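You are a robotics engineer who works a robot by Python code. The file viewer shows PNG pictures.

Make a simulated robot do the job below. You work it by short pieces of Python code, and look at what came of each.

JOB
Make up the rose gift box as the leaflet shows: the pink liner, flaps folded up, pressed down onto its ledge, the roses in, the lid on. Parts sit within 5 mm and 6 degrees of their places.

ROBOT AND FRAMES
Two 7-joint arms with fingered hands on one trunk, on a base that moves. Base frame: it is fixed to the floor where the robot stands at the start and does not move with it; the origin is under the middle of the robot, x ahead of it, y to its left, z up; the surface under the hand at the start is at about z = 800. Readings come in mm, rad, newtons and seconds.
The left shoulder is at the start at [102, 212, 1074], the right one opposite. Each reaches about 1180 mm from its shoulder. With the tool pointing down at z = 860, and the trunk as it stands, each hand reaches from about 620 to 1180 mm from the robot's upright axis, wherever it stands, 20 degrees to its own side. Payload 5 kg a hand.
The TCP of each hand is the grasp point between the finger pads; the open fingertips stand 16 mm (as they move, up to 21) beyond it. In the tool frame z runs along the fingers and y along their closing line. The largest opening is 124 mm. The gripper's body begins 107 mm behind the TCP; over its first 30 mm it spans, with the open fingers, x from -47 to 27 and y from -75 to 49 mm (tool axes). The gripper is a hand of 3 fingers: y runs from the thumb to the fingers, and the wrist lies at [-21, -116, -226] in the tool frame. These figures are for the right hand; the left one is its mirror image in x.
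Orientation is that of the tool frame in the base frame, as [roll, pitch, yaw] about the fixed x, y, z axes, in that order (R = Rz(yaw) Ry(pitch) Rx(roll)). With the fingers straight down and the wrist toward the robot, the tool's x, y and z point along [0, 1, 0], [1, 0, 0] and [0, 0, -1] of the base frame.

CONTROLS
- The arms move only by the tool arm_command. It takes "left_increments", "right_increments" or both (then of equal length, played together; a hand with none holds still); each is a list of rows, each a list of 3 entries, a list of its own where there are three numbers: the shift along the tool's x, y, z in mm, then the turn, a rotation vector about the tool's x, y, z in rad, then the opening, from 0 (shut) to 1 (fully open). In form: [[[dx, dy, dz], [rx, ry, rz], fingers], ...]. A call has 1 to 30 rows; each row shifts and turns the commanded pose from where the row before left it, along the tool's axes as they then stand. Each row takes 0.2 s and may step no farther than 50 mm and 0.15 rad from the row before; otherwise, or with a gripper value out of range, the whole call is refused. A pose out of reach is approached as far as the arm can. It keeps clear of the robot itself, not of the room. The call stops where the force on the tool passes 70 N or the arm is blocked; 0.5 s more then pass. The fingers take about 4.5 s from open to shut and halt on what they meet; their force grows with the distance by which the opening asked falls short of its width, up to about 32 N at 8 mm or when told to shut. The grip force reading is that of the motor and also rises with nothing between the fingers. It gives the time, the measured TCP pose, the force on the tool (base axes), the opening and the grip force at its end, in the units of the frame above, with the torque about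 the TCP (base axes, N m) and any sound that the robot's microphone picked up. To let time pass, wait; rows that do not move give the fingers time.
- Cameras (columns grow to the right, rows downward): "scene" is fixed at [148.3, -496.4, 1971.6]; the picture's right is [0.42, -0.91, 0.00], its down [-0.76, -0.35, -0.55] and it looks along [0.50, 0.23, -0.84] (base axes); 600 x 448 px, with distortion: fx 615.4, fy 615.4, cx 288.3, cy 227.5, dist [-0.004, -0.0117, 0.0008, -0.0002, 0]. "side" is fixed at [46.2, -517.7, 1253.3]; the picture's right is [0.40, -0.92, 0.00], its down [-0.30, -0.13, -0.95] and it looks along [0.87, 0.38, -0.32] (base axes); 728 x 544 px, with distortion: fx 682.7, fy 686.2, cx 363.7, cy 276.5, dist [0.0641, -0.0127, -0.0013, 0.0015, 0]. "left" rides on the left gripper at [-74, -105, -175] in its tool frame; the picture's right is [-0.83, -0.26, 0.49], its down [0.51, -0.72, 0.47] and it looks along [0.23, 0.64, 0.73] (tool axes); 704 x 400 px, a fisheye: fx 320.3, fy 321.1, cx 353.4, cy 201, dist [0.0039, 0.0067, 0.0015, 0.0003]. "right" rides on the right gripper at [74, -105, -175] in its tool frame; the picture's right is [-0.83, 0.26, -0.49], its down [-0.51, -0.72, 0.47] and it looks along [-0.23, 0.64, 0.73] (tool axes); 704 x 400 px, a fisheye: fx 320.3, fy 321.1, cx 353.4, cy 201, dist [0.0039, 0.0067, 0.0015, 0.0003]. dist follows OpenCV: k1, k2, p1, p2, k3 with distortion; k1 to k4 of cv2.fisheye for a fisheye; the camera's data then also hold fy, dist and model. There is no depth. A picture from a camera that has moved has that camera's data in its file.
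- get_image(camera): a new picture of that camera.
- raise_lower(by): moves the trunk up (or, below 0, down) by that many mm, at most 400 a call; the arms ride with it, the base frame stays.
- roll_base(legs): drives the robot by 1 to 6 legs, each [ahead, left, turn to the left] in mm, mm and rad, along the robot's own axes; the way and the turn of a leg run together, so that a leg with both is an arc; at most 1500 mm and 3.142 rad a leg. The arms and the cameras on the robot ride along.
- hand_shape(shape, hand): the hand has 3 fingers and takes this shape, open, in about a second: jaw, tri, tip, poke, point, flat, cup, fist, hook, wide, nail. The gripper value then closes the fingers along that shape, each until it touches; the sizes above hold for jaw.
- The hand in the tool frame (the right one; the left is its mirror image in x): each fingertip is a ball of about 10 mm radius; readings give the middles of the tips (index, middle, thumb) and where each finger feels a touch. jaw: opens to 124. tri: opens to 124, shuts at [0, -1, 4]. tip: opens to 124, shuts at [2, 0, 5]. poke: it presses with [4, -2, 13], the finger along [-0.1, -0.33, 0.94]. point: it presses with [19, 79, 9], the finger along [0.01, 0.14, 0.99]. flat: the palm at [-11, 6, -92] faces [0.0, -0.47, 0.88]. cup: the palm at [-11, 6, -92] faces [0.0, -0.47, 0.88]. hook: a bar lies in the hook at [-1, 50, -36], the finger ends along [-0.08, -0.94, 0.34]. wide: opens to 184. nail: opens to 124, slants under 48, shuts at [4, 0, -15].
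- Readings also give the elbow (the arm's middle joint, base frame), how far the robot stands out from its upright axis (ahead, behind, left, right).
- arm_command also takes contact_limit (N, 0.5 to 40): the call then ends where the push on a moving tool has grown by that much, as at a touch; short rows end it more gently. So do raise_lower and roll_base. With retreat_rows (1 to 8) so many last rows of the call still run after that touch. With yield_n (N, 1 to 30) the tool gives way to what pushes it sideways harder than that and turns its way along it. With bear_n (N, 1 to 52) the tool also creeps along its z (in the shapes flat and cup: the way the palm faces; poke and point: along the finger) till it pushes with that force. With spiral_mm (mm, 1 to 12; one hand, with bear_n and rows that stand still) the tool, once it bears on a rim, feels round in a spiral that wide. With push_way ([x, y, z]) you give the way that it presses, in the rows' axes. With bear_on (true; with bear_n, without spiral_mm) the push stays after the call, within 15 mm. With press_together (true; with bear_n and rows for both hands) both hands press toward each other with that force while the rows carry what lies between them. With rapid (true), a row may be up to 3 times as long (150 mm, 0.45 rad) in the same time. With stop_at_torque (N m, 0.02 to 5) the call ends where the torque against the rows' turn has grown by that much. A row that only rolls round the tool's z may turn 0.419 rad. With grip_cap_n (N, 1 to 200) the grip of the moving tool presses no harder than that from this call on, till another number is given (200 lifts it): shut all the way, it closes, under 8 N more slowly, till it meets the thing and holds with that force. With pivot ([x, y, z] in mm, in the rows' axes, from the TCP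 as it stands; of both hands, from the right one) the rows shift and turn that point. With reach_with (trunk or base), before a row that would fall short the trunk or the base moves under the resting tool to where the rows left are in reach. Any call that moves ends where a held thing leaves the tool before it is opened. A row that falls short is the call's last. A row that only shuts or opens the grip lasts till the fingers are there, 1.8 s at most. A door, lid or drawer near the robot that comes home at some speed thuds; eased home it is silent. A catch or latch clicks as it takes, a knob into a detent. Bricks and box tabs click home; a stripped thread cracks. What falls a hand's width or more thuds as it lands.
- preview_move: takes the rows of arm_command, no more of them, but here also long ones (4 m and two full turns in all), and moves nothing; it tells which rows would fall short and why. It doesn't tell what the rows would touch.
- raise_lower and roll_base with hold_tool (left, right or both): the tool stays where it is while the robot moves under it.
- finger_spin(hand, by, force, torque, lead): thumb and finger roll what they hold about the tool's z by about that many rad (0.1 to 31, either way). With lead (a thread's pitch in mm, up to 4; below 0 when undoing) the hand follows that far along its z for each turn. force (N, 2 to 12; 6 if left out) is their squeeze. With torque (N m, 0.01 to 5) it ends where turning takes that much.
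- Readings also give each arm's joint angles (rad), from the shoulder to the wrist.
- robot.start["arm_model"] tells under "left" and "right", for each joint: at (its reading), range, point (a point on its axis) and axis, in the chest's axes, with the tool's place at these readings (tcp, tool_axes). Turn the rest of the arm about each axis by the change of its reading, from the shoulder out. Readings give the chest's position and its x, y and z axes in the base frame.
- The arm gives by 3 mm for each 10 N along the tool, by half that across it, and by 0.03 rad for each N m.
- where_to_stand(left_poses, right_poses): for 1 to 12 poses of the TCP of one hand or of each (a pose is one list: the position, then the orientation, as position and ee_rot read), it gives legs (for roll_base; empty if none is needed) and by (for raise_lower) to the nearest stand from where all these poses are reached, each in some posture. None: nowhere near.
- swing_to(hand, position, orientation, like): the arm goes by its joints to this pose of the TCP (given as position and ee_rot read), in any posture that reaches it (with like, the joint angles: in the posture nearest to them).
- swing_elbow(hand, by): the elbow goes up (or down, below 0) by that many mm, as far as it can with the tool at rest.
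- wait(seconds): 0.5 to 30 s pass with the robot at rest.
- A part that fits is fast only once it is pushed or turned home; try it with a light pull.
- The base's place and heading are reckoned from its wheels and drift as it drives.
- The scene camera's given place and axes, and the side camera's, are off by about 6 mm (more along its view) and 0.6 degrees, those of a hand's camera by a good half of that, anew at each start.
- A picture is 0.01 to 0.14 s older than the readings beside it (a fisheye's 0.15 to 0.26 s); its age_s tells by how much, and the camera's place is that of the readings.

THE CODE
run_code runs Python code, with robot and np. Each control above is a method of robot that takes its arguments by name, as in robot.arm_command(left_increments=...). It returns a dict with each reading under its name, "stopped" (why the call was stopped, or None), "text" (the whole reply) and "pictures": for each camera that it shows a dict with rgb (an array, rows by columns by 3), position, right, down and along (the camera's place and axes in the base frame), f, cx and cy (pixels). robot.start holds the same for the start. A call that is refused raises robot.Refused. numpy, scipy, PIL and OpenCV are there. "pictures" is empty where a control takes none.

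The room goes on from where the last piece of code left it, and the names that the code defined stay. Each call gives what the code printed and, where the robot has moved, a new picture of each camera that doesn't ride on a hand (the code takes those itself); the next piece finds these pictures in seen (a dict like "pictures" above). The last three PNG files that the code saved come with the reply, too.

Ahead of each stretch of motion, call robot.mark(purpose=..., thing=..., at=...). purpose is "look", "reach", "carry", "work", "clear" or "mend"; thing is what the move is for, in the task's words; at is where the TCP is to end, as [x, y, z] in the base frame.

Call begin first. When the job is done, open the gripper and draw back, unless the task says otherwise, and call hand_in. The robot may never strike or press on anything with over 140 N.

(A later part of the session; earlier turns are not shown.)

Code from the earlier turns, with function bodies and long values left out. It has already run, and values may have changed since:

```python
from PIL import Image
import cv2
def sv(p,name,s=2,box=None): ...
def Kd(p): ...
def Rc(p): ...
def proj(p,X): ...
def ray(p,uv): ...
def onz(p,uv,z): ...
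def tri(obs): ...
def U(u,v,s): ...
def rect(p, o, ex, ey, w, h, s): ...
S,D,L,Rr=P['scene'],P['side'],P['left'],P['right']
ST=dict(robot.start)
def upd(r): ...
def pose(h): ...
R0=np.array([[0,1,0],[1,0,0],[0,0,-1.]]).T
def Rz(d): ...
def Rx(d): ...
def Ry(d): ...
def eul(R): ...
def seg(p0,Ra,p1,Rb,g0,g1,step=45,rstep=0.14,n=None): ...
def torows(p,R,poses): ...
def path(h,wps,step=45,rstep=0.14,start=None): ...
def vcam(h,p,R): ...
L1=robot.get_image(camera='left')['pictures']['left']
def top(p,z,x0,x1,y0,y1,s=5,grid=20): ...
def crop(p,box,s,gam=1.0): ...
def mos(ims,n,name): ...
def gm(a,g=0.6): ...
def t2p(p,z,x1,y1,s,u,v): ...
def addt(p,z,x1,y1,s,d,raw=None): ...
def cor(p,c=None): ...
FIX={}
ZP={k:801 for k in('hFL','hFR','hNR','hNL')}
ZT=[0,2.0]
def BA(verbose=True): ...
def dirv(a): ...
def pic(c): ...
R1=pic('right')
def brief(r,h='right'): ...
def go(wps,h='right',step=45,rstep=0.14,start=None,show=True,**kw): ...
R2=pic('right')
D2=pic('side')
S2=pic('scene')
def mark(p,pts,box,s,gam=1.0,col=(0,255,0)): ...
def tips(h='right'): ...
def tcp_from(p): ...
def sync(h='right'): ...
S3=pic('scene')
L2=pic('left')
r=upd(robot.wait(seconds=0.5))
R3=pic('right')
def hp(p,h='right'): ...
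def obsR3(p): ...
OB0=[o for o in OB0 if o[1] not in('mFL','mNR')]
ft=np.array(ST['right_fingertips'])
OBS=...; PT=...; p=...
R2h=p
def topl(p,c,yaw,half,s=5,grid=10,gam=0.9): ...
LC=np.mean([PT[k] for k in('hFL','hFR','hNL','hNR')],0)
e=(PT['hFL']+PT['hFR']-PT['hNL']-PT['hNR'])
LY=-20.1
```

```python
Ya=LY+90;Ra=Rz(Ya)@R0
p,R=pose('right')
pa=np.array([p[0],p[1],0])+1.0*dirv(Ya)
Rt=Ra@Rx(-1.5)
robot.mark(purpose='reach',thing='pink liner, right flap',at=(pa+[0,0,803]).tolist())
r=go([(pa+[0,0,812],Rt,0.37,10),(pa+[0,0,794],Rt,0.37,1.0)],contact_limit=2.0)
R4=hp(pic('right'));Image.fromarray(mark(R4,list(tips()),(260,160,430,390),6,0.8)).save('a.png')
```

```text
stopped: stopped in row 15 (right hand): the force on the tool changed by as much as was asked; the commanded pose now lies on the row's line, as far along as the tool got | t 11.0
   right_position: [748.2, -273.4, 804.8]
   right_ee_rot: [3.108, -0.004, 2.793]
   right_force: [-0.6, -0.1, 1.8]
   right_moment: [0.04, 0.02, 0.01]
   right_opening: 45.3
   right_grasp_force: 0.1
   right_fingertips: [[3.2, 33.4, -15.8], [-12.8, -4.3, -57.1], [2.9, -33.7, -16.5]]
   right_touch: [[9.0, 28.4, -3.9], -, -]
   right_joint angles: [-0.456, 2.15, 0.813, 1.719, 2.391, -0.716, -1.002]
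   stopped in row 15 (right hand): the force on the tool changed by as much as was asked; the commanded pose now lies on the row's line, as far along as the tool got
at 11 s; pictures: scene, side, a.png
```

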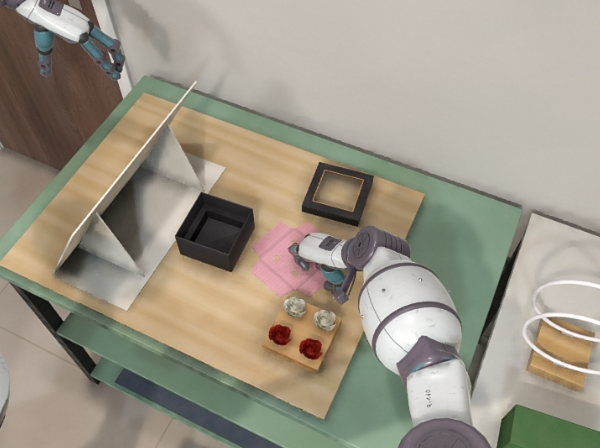

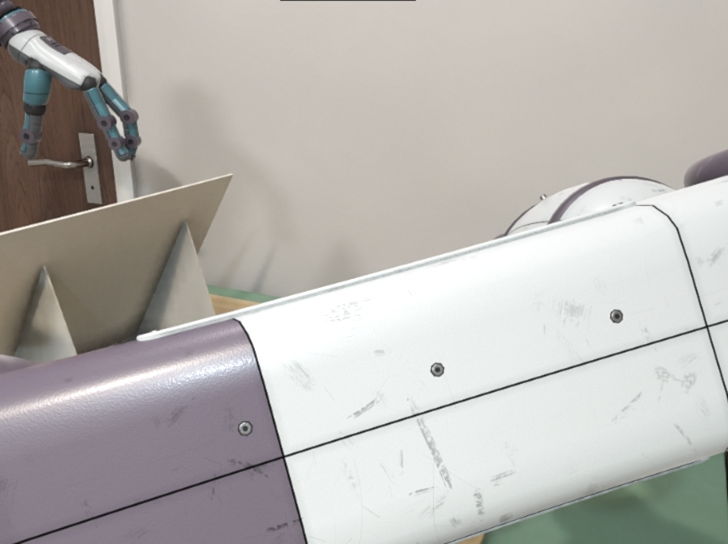

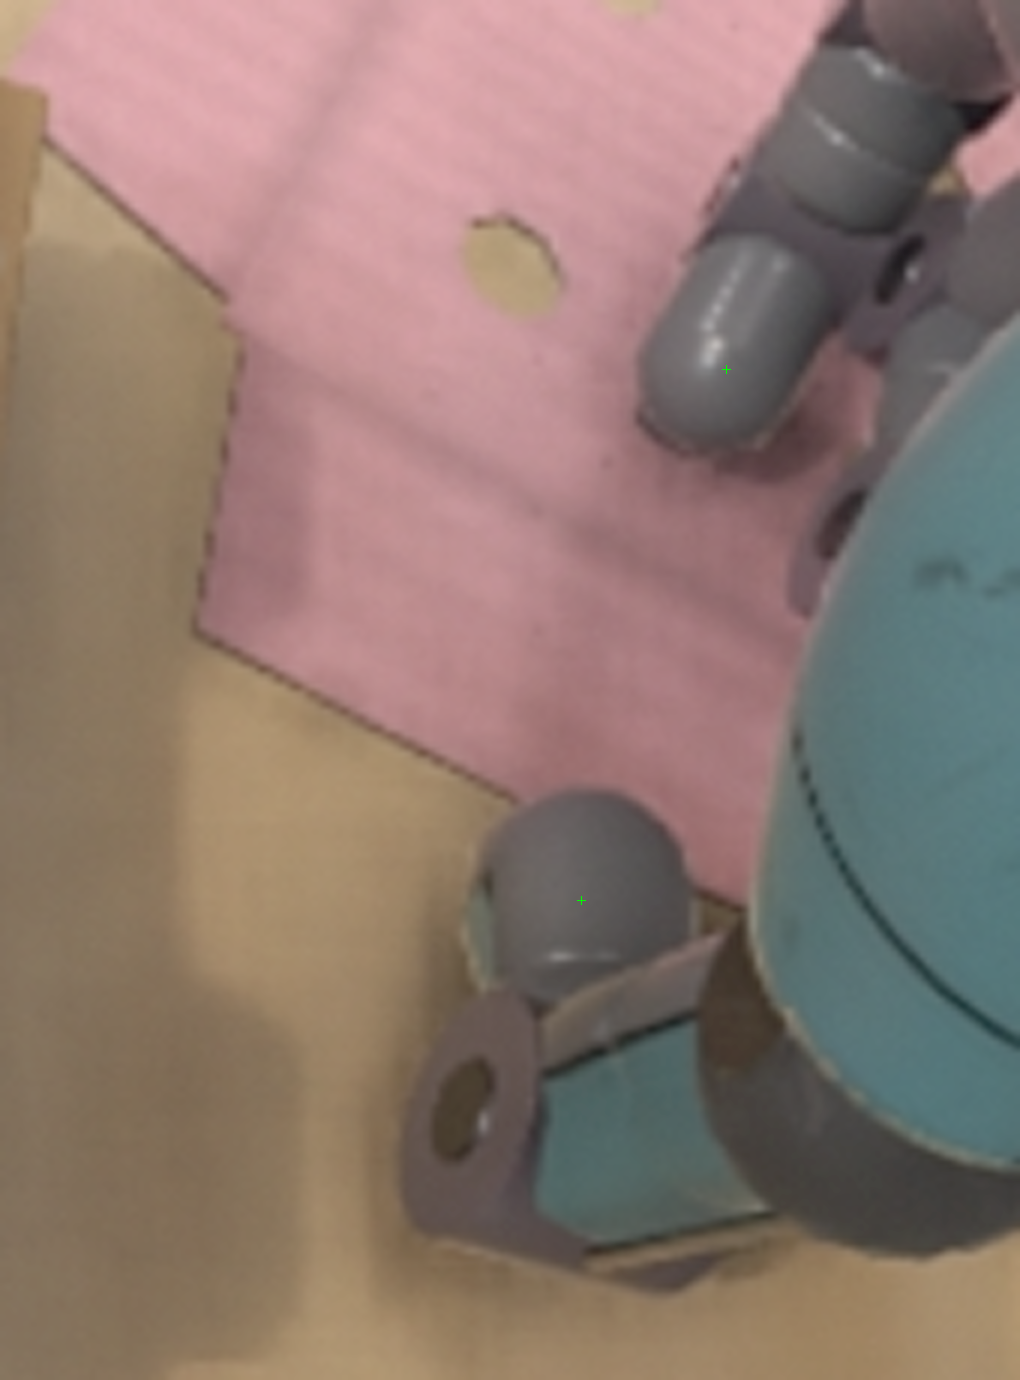

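```python
robot.mark(purpose='work',thing='pink liner, right flap',at=(pose('right')[0]).tolist())
r=upd(robot.arm_command(right_increments=[[[0,0,0],[-0.008,0,0],0.37]]*10,pivot=[3,28.4,-3.9],contact_limit=1.5));brief(r)
```

```text
stopped: stopped in row 3 (right hand): the force on the tool changed by as much as was asked; the commanded pose now lies on the row's line, as far along as the tool got | t 12.2
   right_position: [748.5, -273.5, 804.2]
   right_ee_rot: [3.095, -0.006, 2.795]
   right_force: [-0.1, -0.2, 1.8]
   right_moment: [0.02, -0.01, 0.06]
   right_opening: 46.7
   right_grasp_force: 0.1
   right_fingertips: [[2.9, 33.3, -13.7], [-12.8, -4.3, -57.1], [2.9, -33.7, -16.5]]
   right_touch: [[7.7, 28.8, -3.2], -, -]
   right_joint angles: [-0.464, 2.14, 0.822, 1.721, 2.402, -0.714, -1.014]
   stopped in row 3 (right hand): the force on the tool changed by as much as was asked; the commanded pose now lies on the row's line, as far along as the tool got
at 12 s; pictures: scene, side
```

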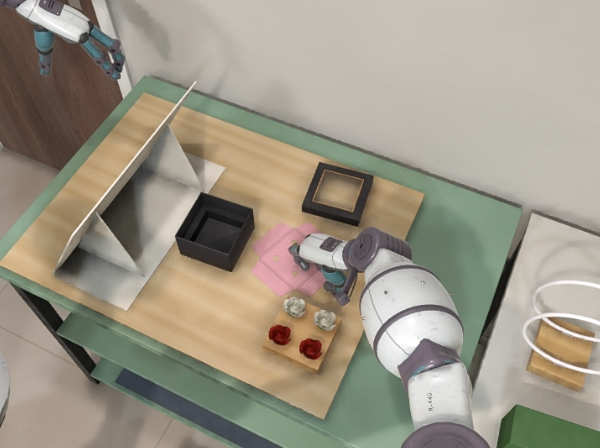

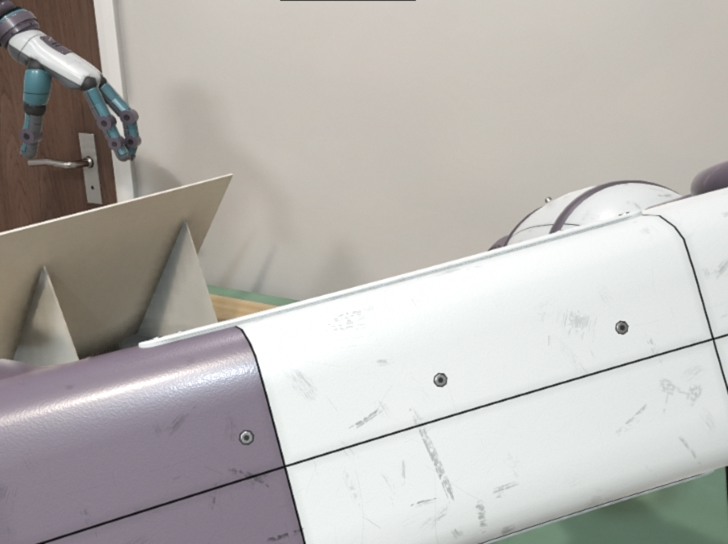

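```python
r=upd(robot.arm_command(right_increments=[[[0,0,0],[0,0,0],0.37]]*5,bear_n=4));brief(r)
R5=hp(pic('right'));Image.fromarray(mark(R5,list(tips()),(260,160,430,390),6,0.8)).save('a.png')
```

```text
stopped: None | t 13.4
   right_position: [748.2, -273.4, 802.8]
   right_ee_rot: [3.097, -0.002, 2.796]
   right_force: [0.9, -1.9, 4.3]
   right_mean force: [0.42, -0.04, 2.62]
   right_moment: [0.02, 0.0, 0.09]
   right_opening: 46.9
   right_grasp_force: 0.0
   right_fingertips: [[2.9, 32.8, -15.5], [-12.8, -4.3, -57.1], [2.6, -33.8, -17.7]]
   right_touch: [[8.1, 27.7, -5.2], -, [2.9, -33.9, -6.2]]
   right_joint angles: [-0.464, 2.142, 0.82, 1.721, 2.398, -0.712, -1.014]
at 13 s; pictures: scene, side, a.png
```

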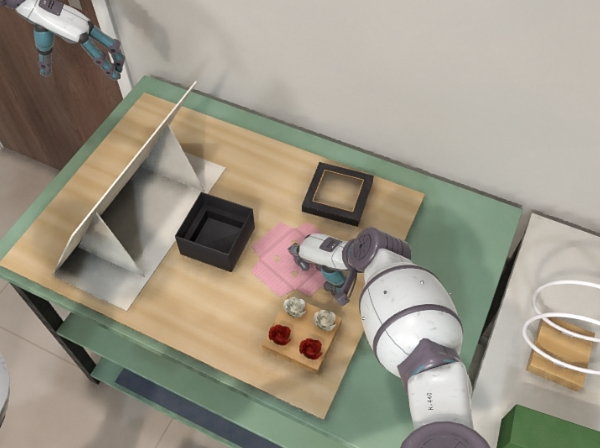

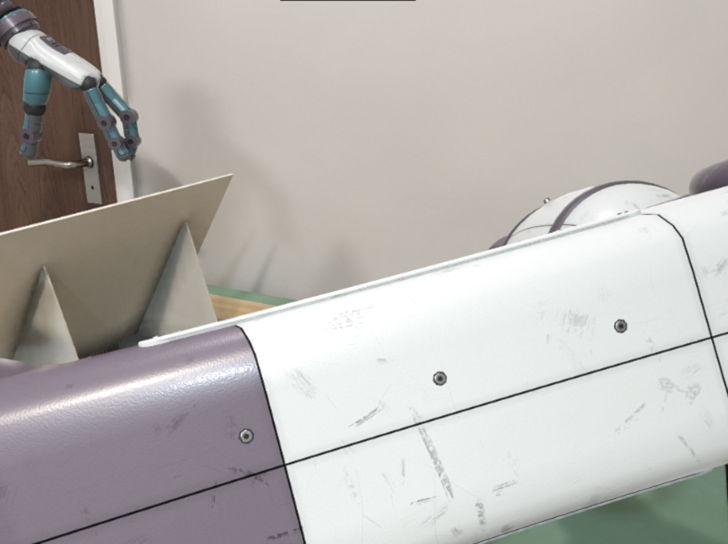

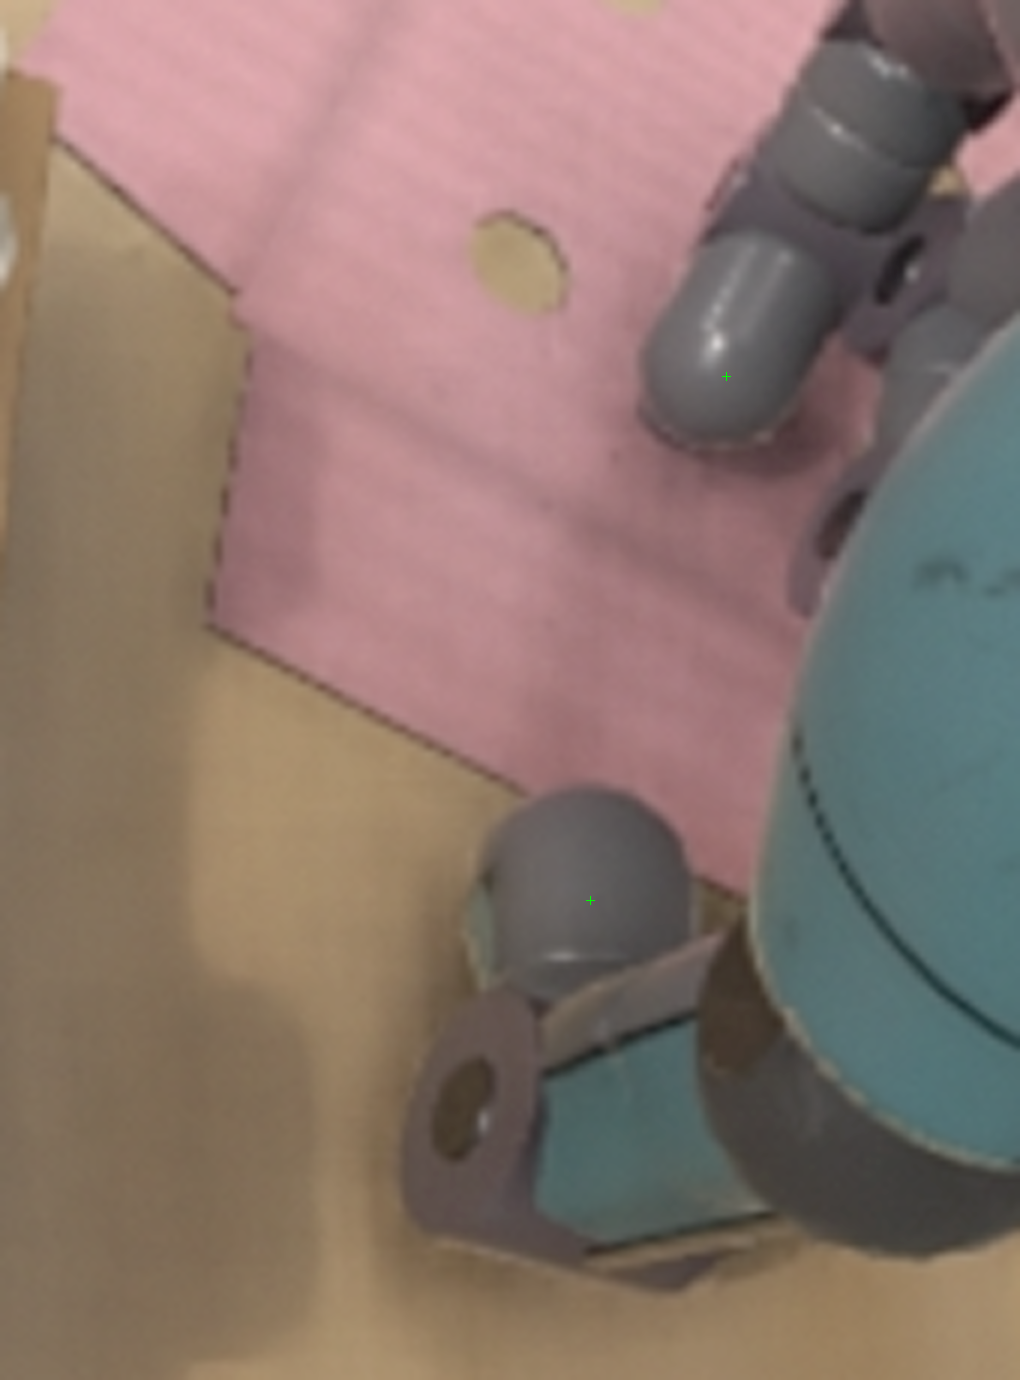

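```python
rows=[[[0,2,0.09],[0,0,0],0.37-0.0325*k] for k in range(1,5)]+[[[0,0,0],[0,0,0],0.24]]*2
r=upd(robot.arm_command(right_increments=rows,bear_n=4,grip_cap_n=8));brief(r)
R6=hp(pic('right'));Image.fromarray(mark(R6,list(tips()),(260,160,430,390),6,0.8)).save('a.png')
```

```text
stopped: None | t 15.1
   right_position: [750.3, -267.4, 802.0]
   right_ee_rot: [3.095, -0.006, 2.794]
   right_force: [-0.1, -3.0, 4.6]
   right_mean force: [-0.97, -1.53, 3.36]
   right_moment: [0.04, 0.03, -0.01]
   right_opening: 26.0
   right_grasp_force: 2.8
   right_fingertips: [[4.8, 20.4, -16.3], [-12.9, -3.0, -71.7], [2.9, -23.7, -17.1]]
   right_touch: [[9.5, 14.1, -7.7], -, [0.0, -19.8, -7.5]]
   right_joint angles: [-0.471, 2.155, 0.824, 1.717, 2.4, -0.703, -1.007]
at 15 s; pictures: scene, side, a.png
```

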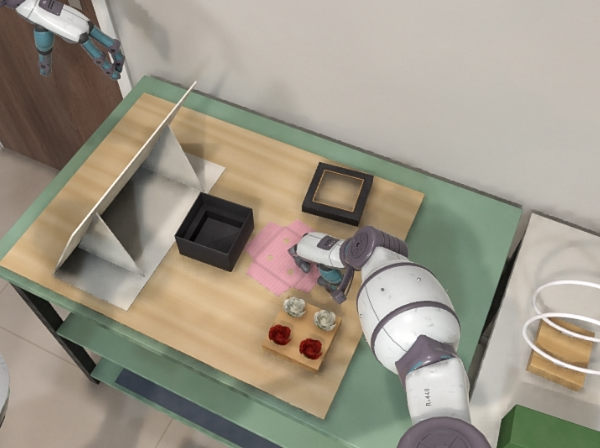

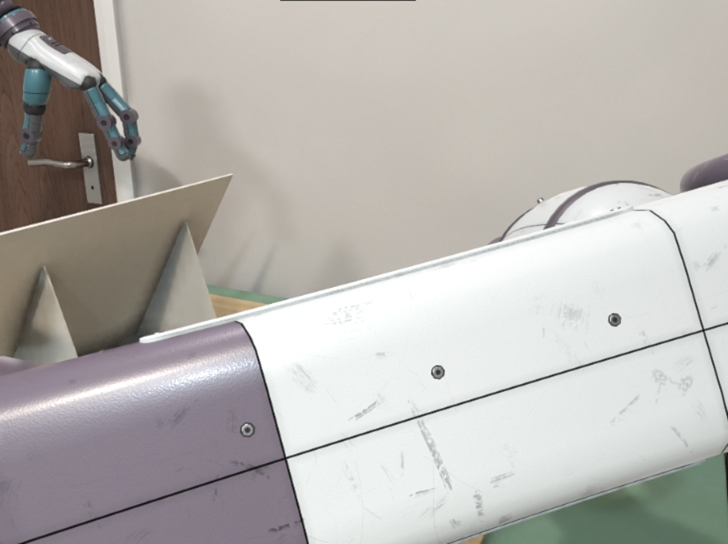

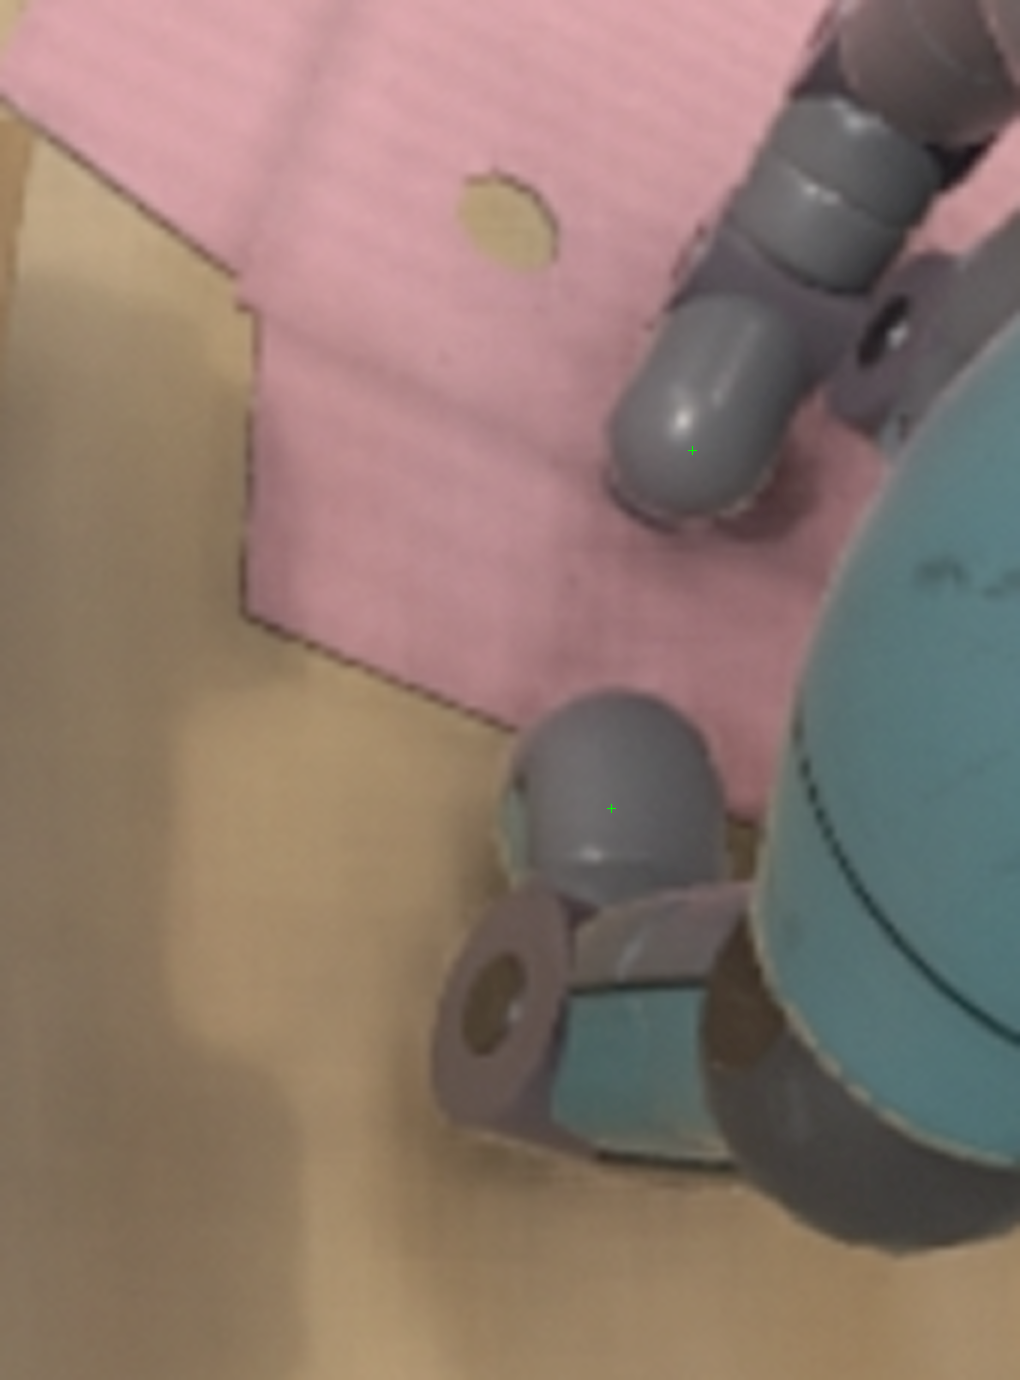

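```python
S6=pic('scene')
def touches(r,h='right'):
    return r.get(h+'_touch')
print(touches(r))
im=topl(R6,LC,LY,110,6)
p,R=pose('right')
for t in [[9.5,14.1,-7.7],[0,-19.8,-7.5],[2.9,-23.7,-6.5]]:
    w=p+R@t;a,b=np.dot(w-LC,dirv(LY)),np.dot(w-LC,dirv(LY+90));print(w,a,b)
    cv2.drawMarker(im,(int((110-b)*6),int((110-a)*6)),(0,255,0),cv2.MARKER_CROSS,11)
Image.fromarray(im).save('a.png')
Image.fromarray(topl(S6,LC,LY,130,4)).save('b.png')
mos([crop(q,(320,200,410,340),8,0.7) for q in (R2,R5,R6)],3,'c.png')
```

```text
[[9.5, 14.1, -7.7], None, [0.0, -19.8, -7.5]]
[ 746.09 -251.28  810.41] -11.317283744215443 -48.71967790702593
[ 743.48 -286.34  808.57] -1.7192165875111027 -82.5428566757491
[ 739.44 -288.97  807.41] -4.613843947951347 -86.40138483949428
at 15 s; pictures: a.png, b.png
```

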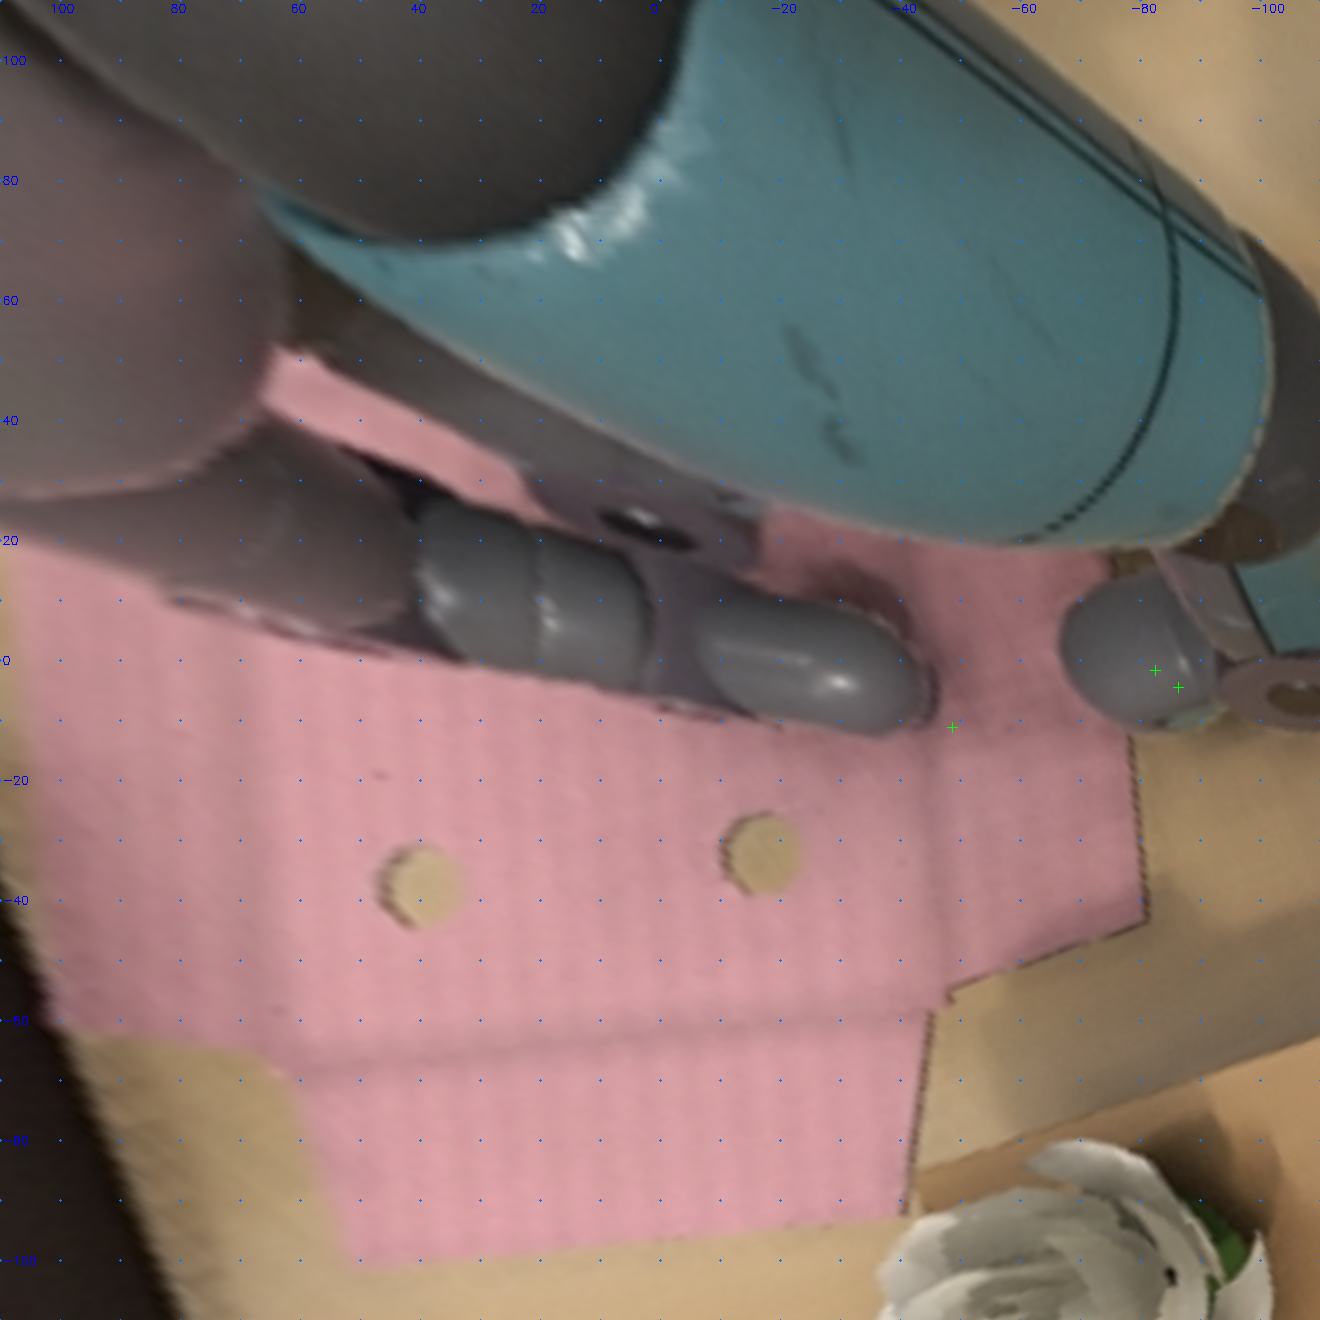

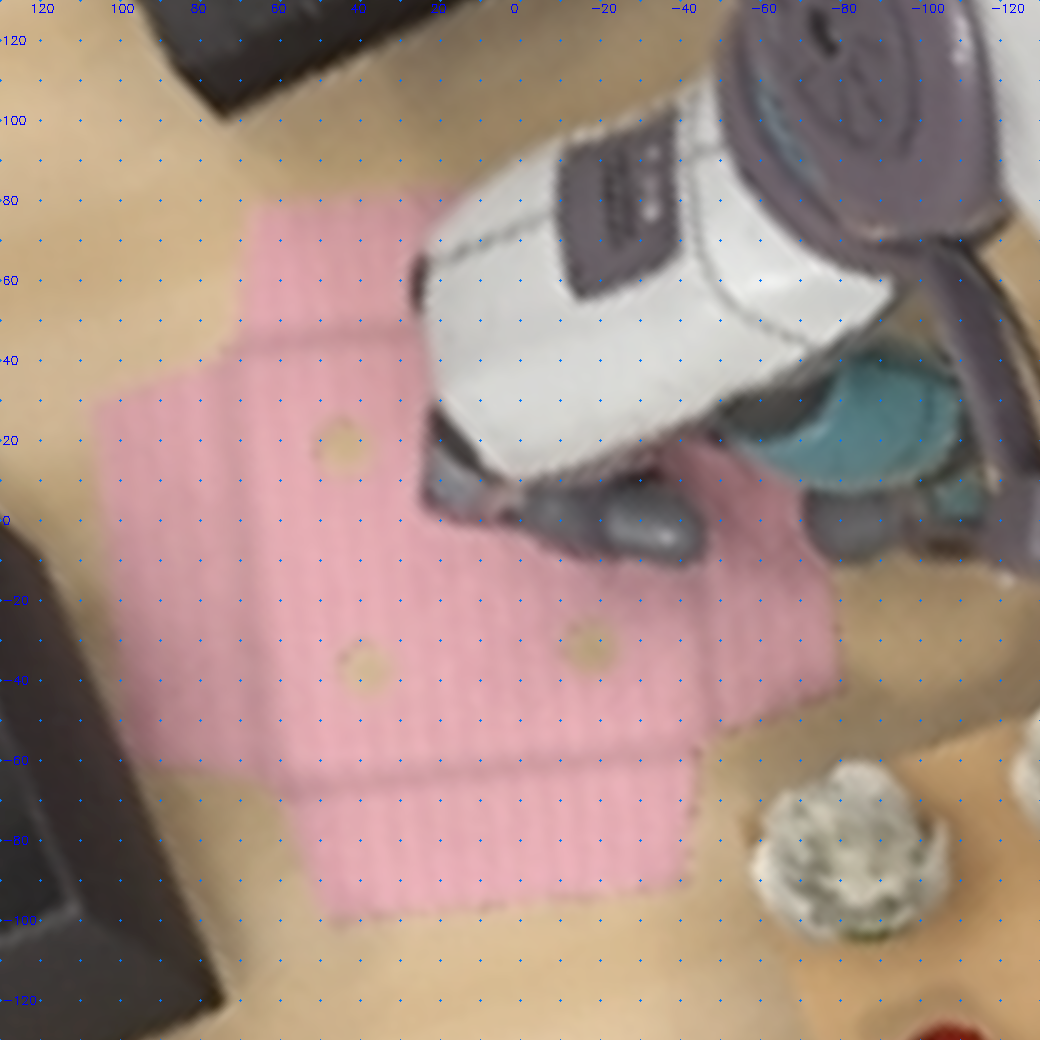

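```python
mos([crop(S6,(280,225,360,310),10,0.7),crop(R6,(320,180,420,380),6,0.7)],2,'c.png')
BC=np.mean([PT[k] for k in('bFL','bFR','bNL','bNR')],0);print(BC)
mos([topl(q,BC,2.7,80,4,gam=0.6) for q in (S,S6)],2,'a.png')
mos([crop(D2,(0,0,160,180),6,0.8),crop(S2,(0,0,140,90),6,0.8)],2,'b.png')
```

```text
[744.03 -35.65 880.53]
at 15 s; pictures: c.png, a.png, b.png
```

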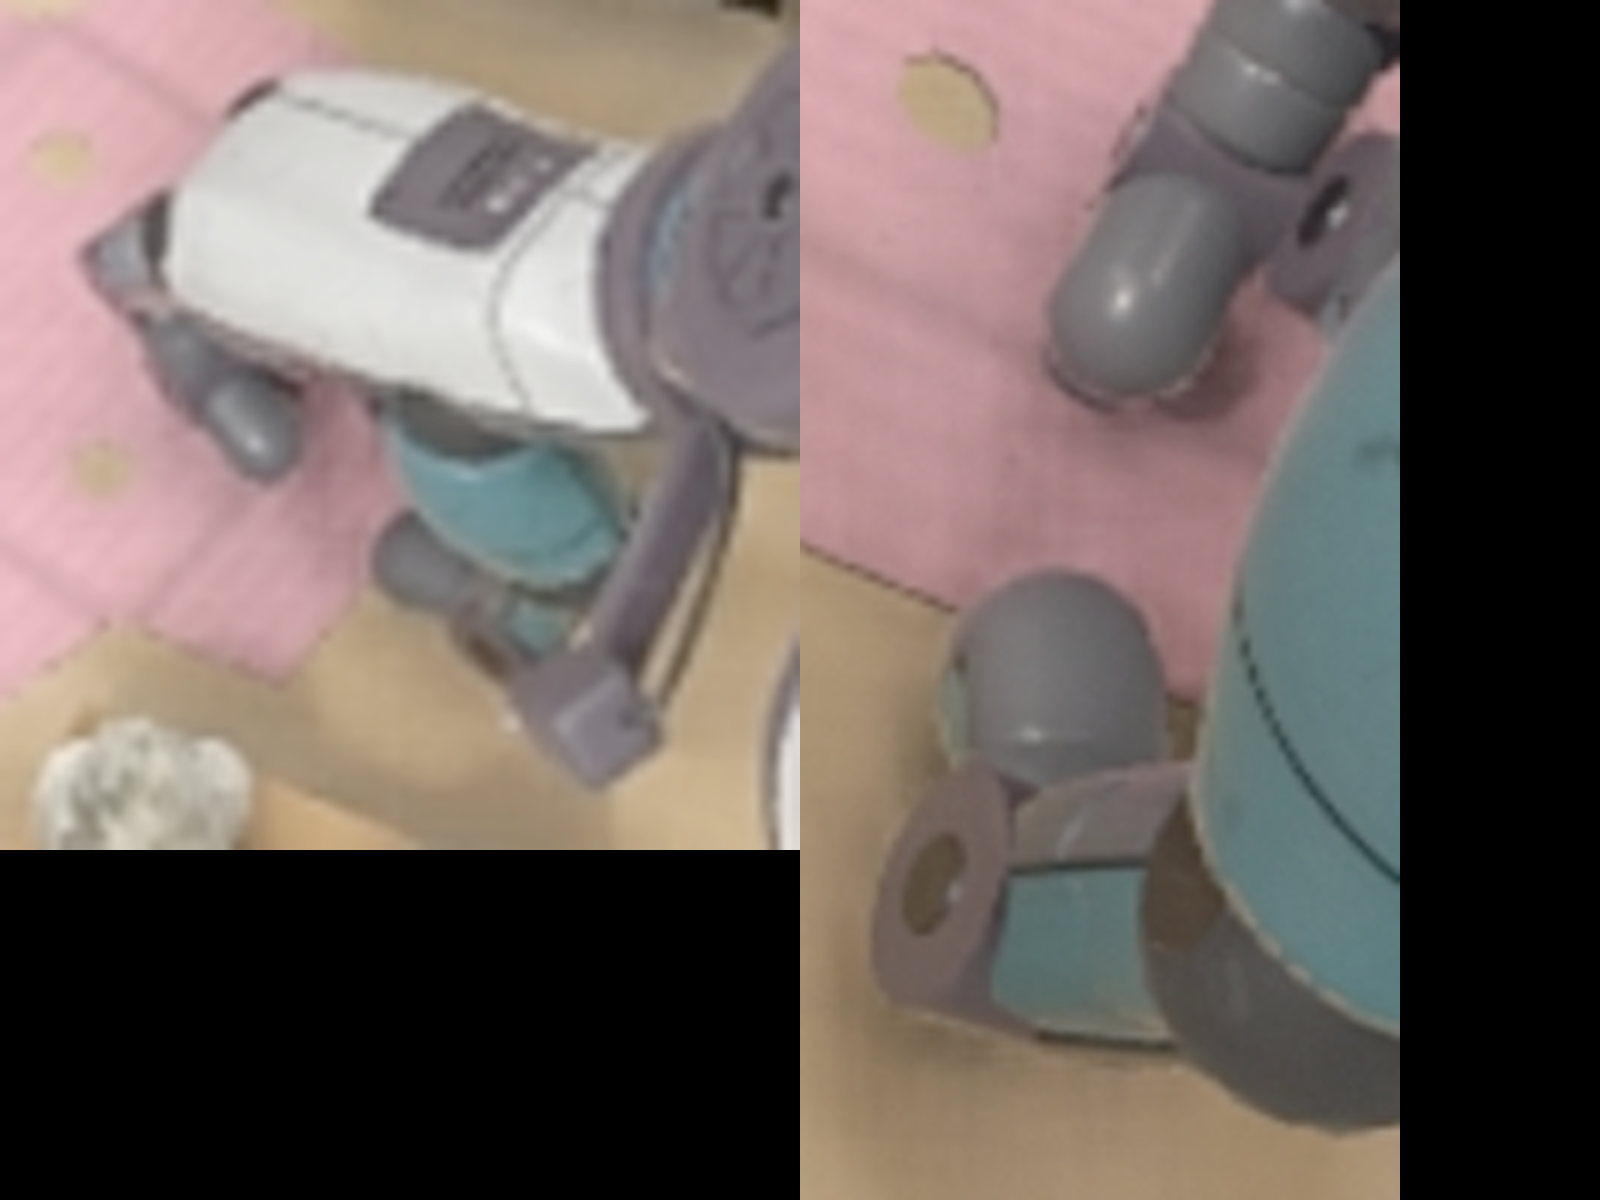

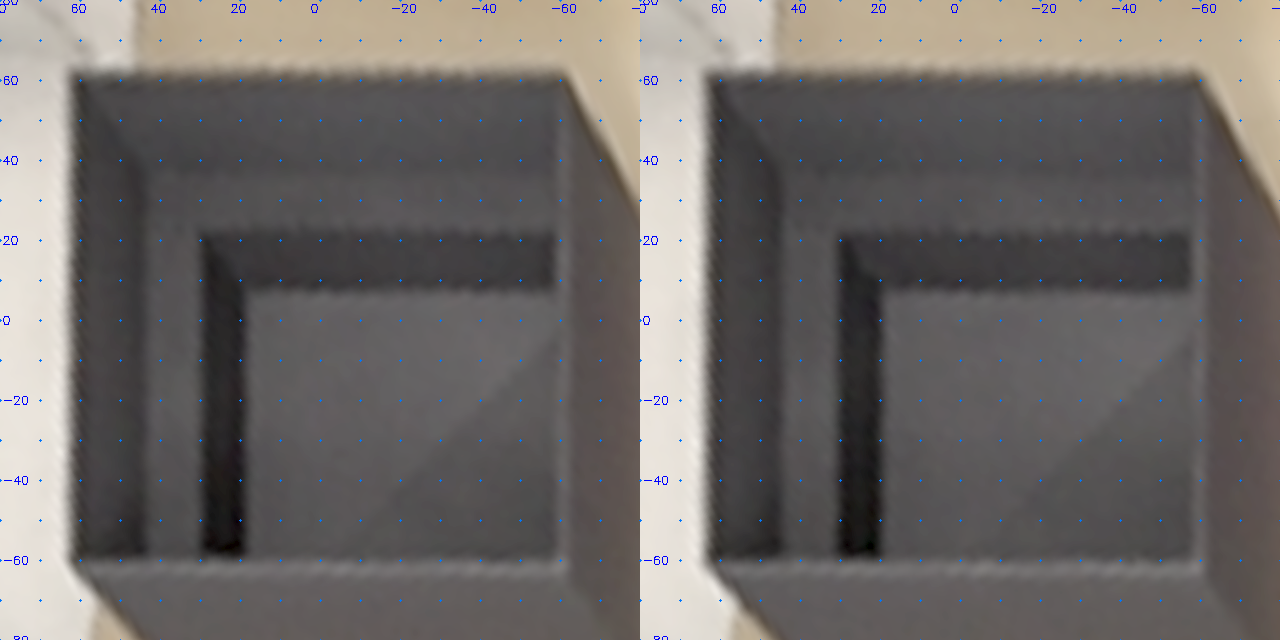

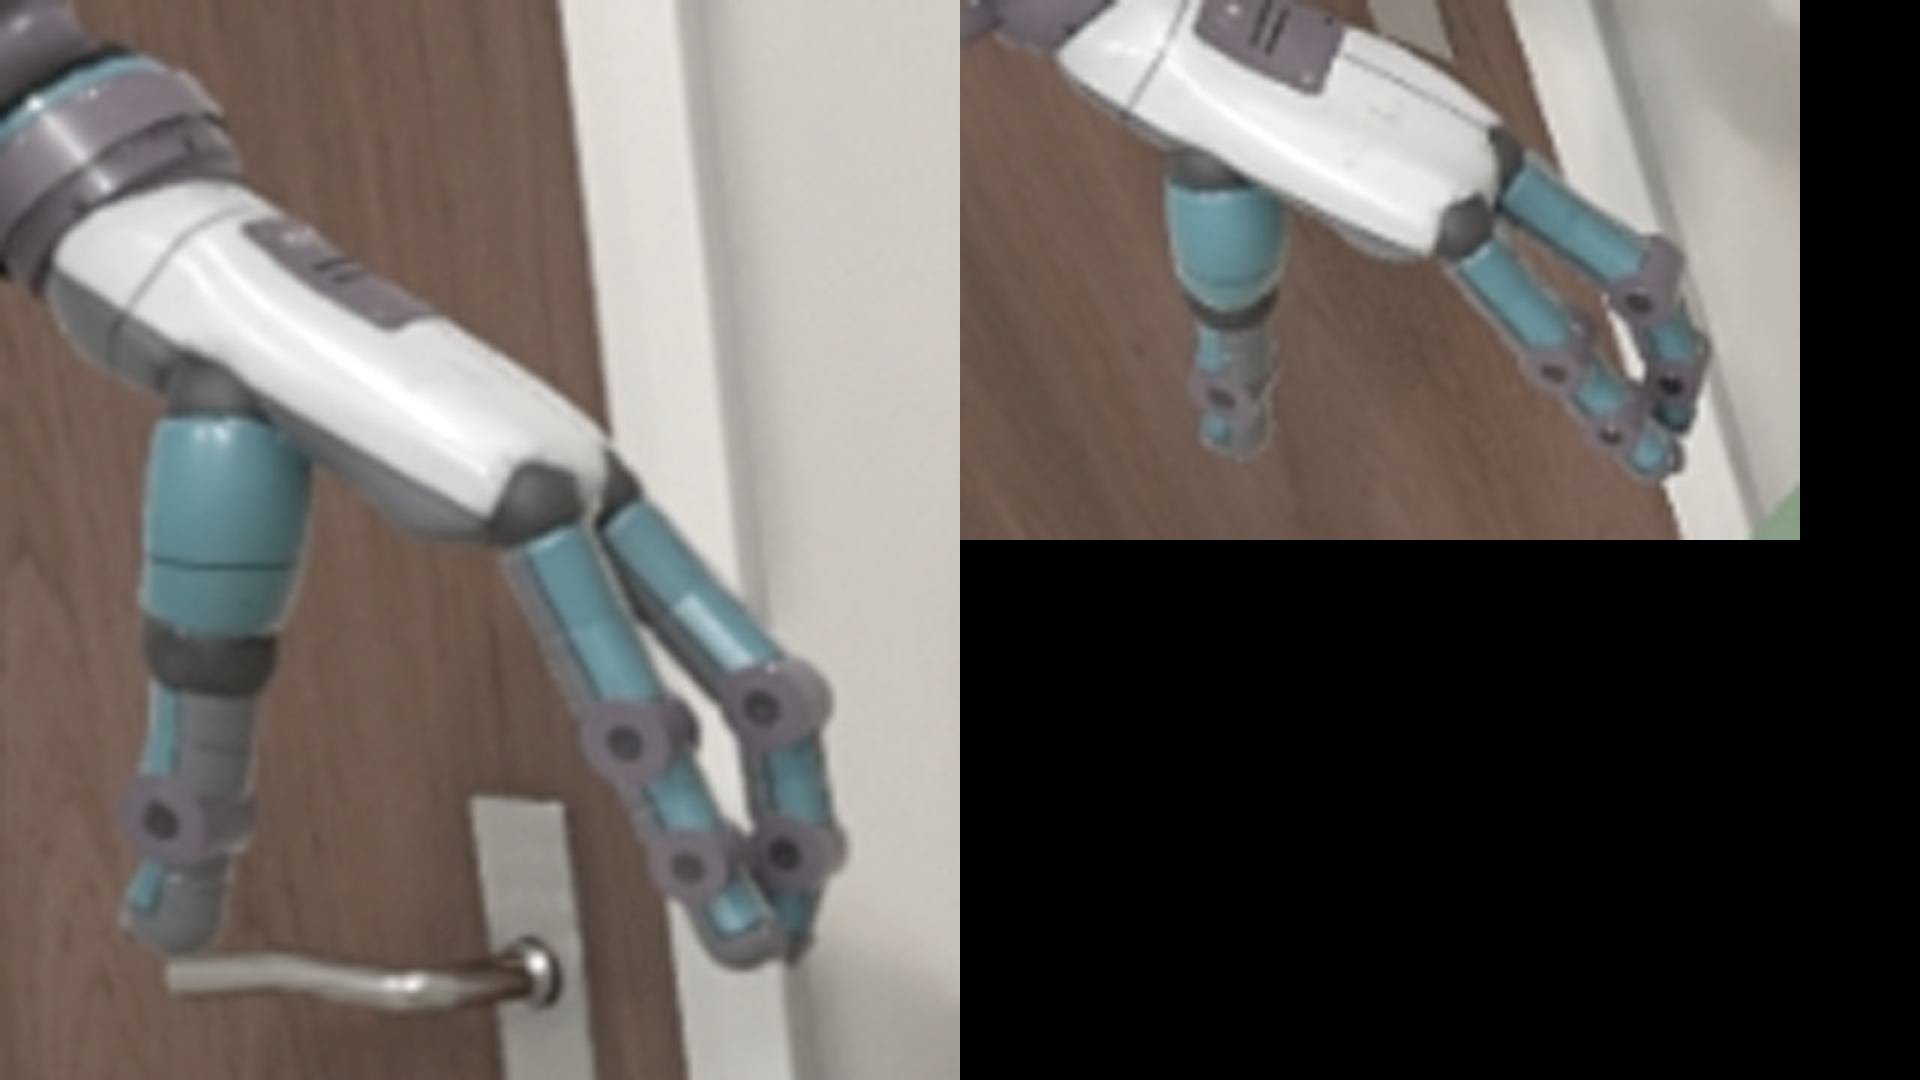

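```python
p,R=R6['tcp']
def tl(a,b):
    X,e=tri([(cor(R6),U(a[0]-800,a[1],6)+(320,180)),(cor(S6),U(b[0],b[1],10)+(280,225))]);return R.T@(X-p),e
print('idx tip',tl((1130,322),(258,440)))
print('idx DIP',tl((1215,172),(212,382)))
print('th tip',tl((1055,680),(415,560)))
print('th IP cap',tl((935,885),(478,650)))
def onx(pp,uv,x):
    c=cor(pp);p,R=pp['tcp'];o=R.T@(c['position']-p);v=R.T@ray(c,uv)[0];return o+v*(x-o[0])/v[0]
for x in(3,5,7): print(x,onx(R6,U(330,322,6)+(320,180),x),onx(R6,U(415,172,6)+(320,180),x),onx(R6,U(280,395,6)+(320,180),x))
```

```text
idx tip (array([  4.39,  23.38, -13.44]), [array([-0.5, -0.2]), array([ 0.1, -0.1])])
idx DIP (array([  7.34,  34.59, -29.47]), [array([-1.4, -0.5]), array([ 0.3, -0.3])])
th tip (array([ -0.24, -18.89,  -9.79]), [array([-0.7, -0.4]), array([ 0.2, -0.1])])
th IP cap (array([ -4.05, -36.37,  13.43]), [array([-0.9, -0.5]), array([ 0.2, -0.2])])
3 [  3.    25.25 -11.17] [  3.    41.29 -22.7 ] [ 3.   18.52 -3.34]
5 [  5.    21.74 -15.61] [  5.    37.35 -26.82] [ 5.   15.2  -7.99]
7 [  7.    18.24 -20.05] [  7.    33.41 -30.94] [  7.    11.88 -12.64]
at 15 s; pictures: none, as the robot has not moved
```

```python
r=upd(robot.arm_command(right_increments=[[[0,0,0],[0.04,0,0],0.24]]*7,pivot=[3,16.5,-7],bear_n=3));brief(r)
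R7=hp(pic('right'));S7=pic('scene')
mos([crop(R7,(260,160,430,390),5,0.8),crop(S7,(240,210,360,320),8,0.8)],2,'a.png')
```

```text
stopped: stopped in row 5 (right hand): the held thing left the tool; the commanded pose is now the measured one | t 16.6
   right_position: [749.8, -266.3, 805.8]
   right_ee_rot: [-3.063, -0.007, 2.796]
   right_force: [-1.2, 0.4, 4.5]
   right_moment: [0.17, -0.01, -0.01]
   right_opening: 30.9
   right_grasp_force: 0.0
   right_fingertips: [[3.4, 25.7, -16.1], [-12.5, -3.9, -57.3], [3.1, -25.6, -16.4]]
   right_touch: [[8.8, 20.6, -4.3], -, -]
   right_joint angles: [-0.408, 2.232, 0.759, 1.716, 2.328, -0.74, -0.895]
   stopped in row 5 (right hand): the held thing left the tool; the commanded pose is now the measured one
at 17 s; pictures: scene, side, a.png
```

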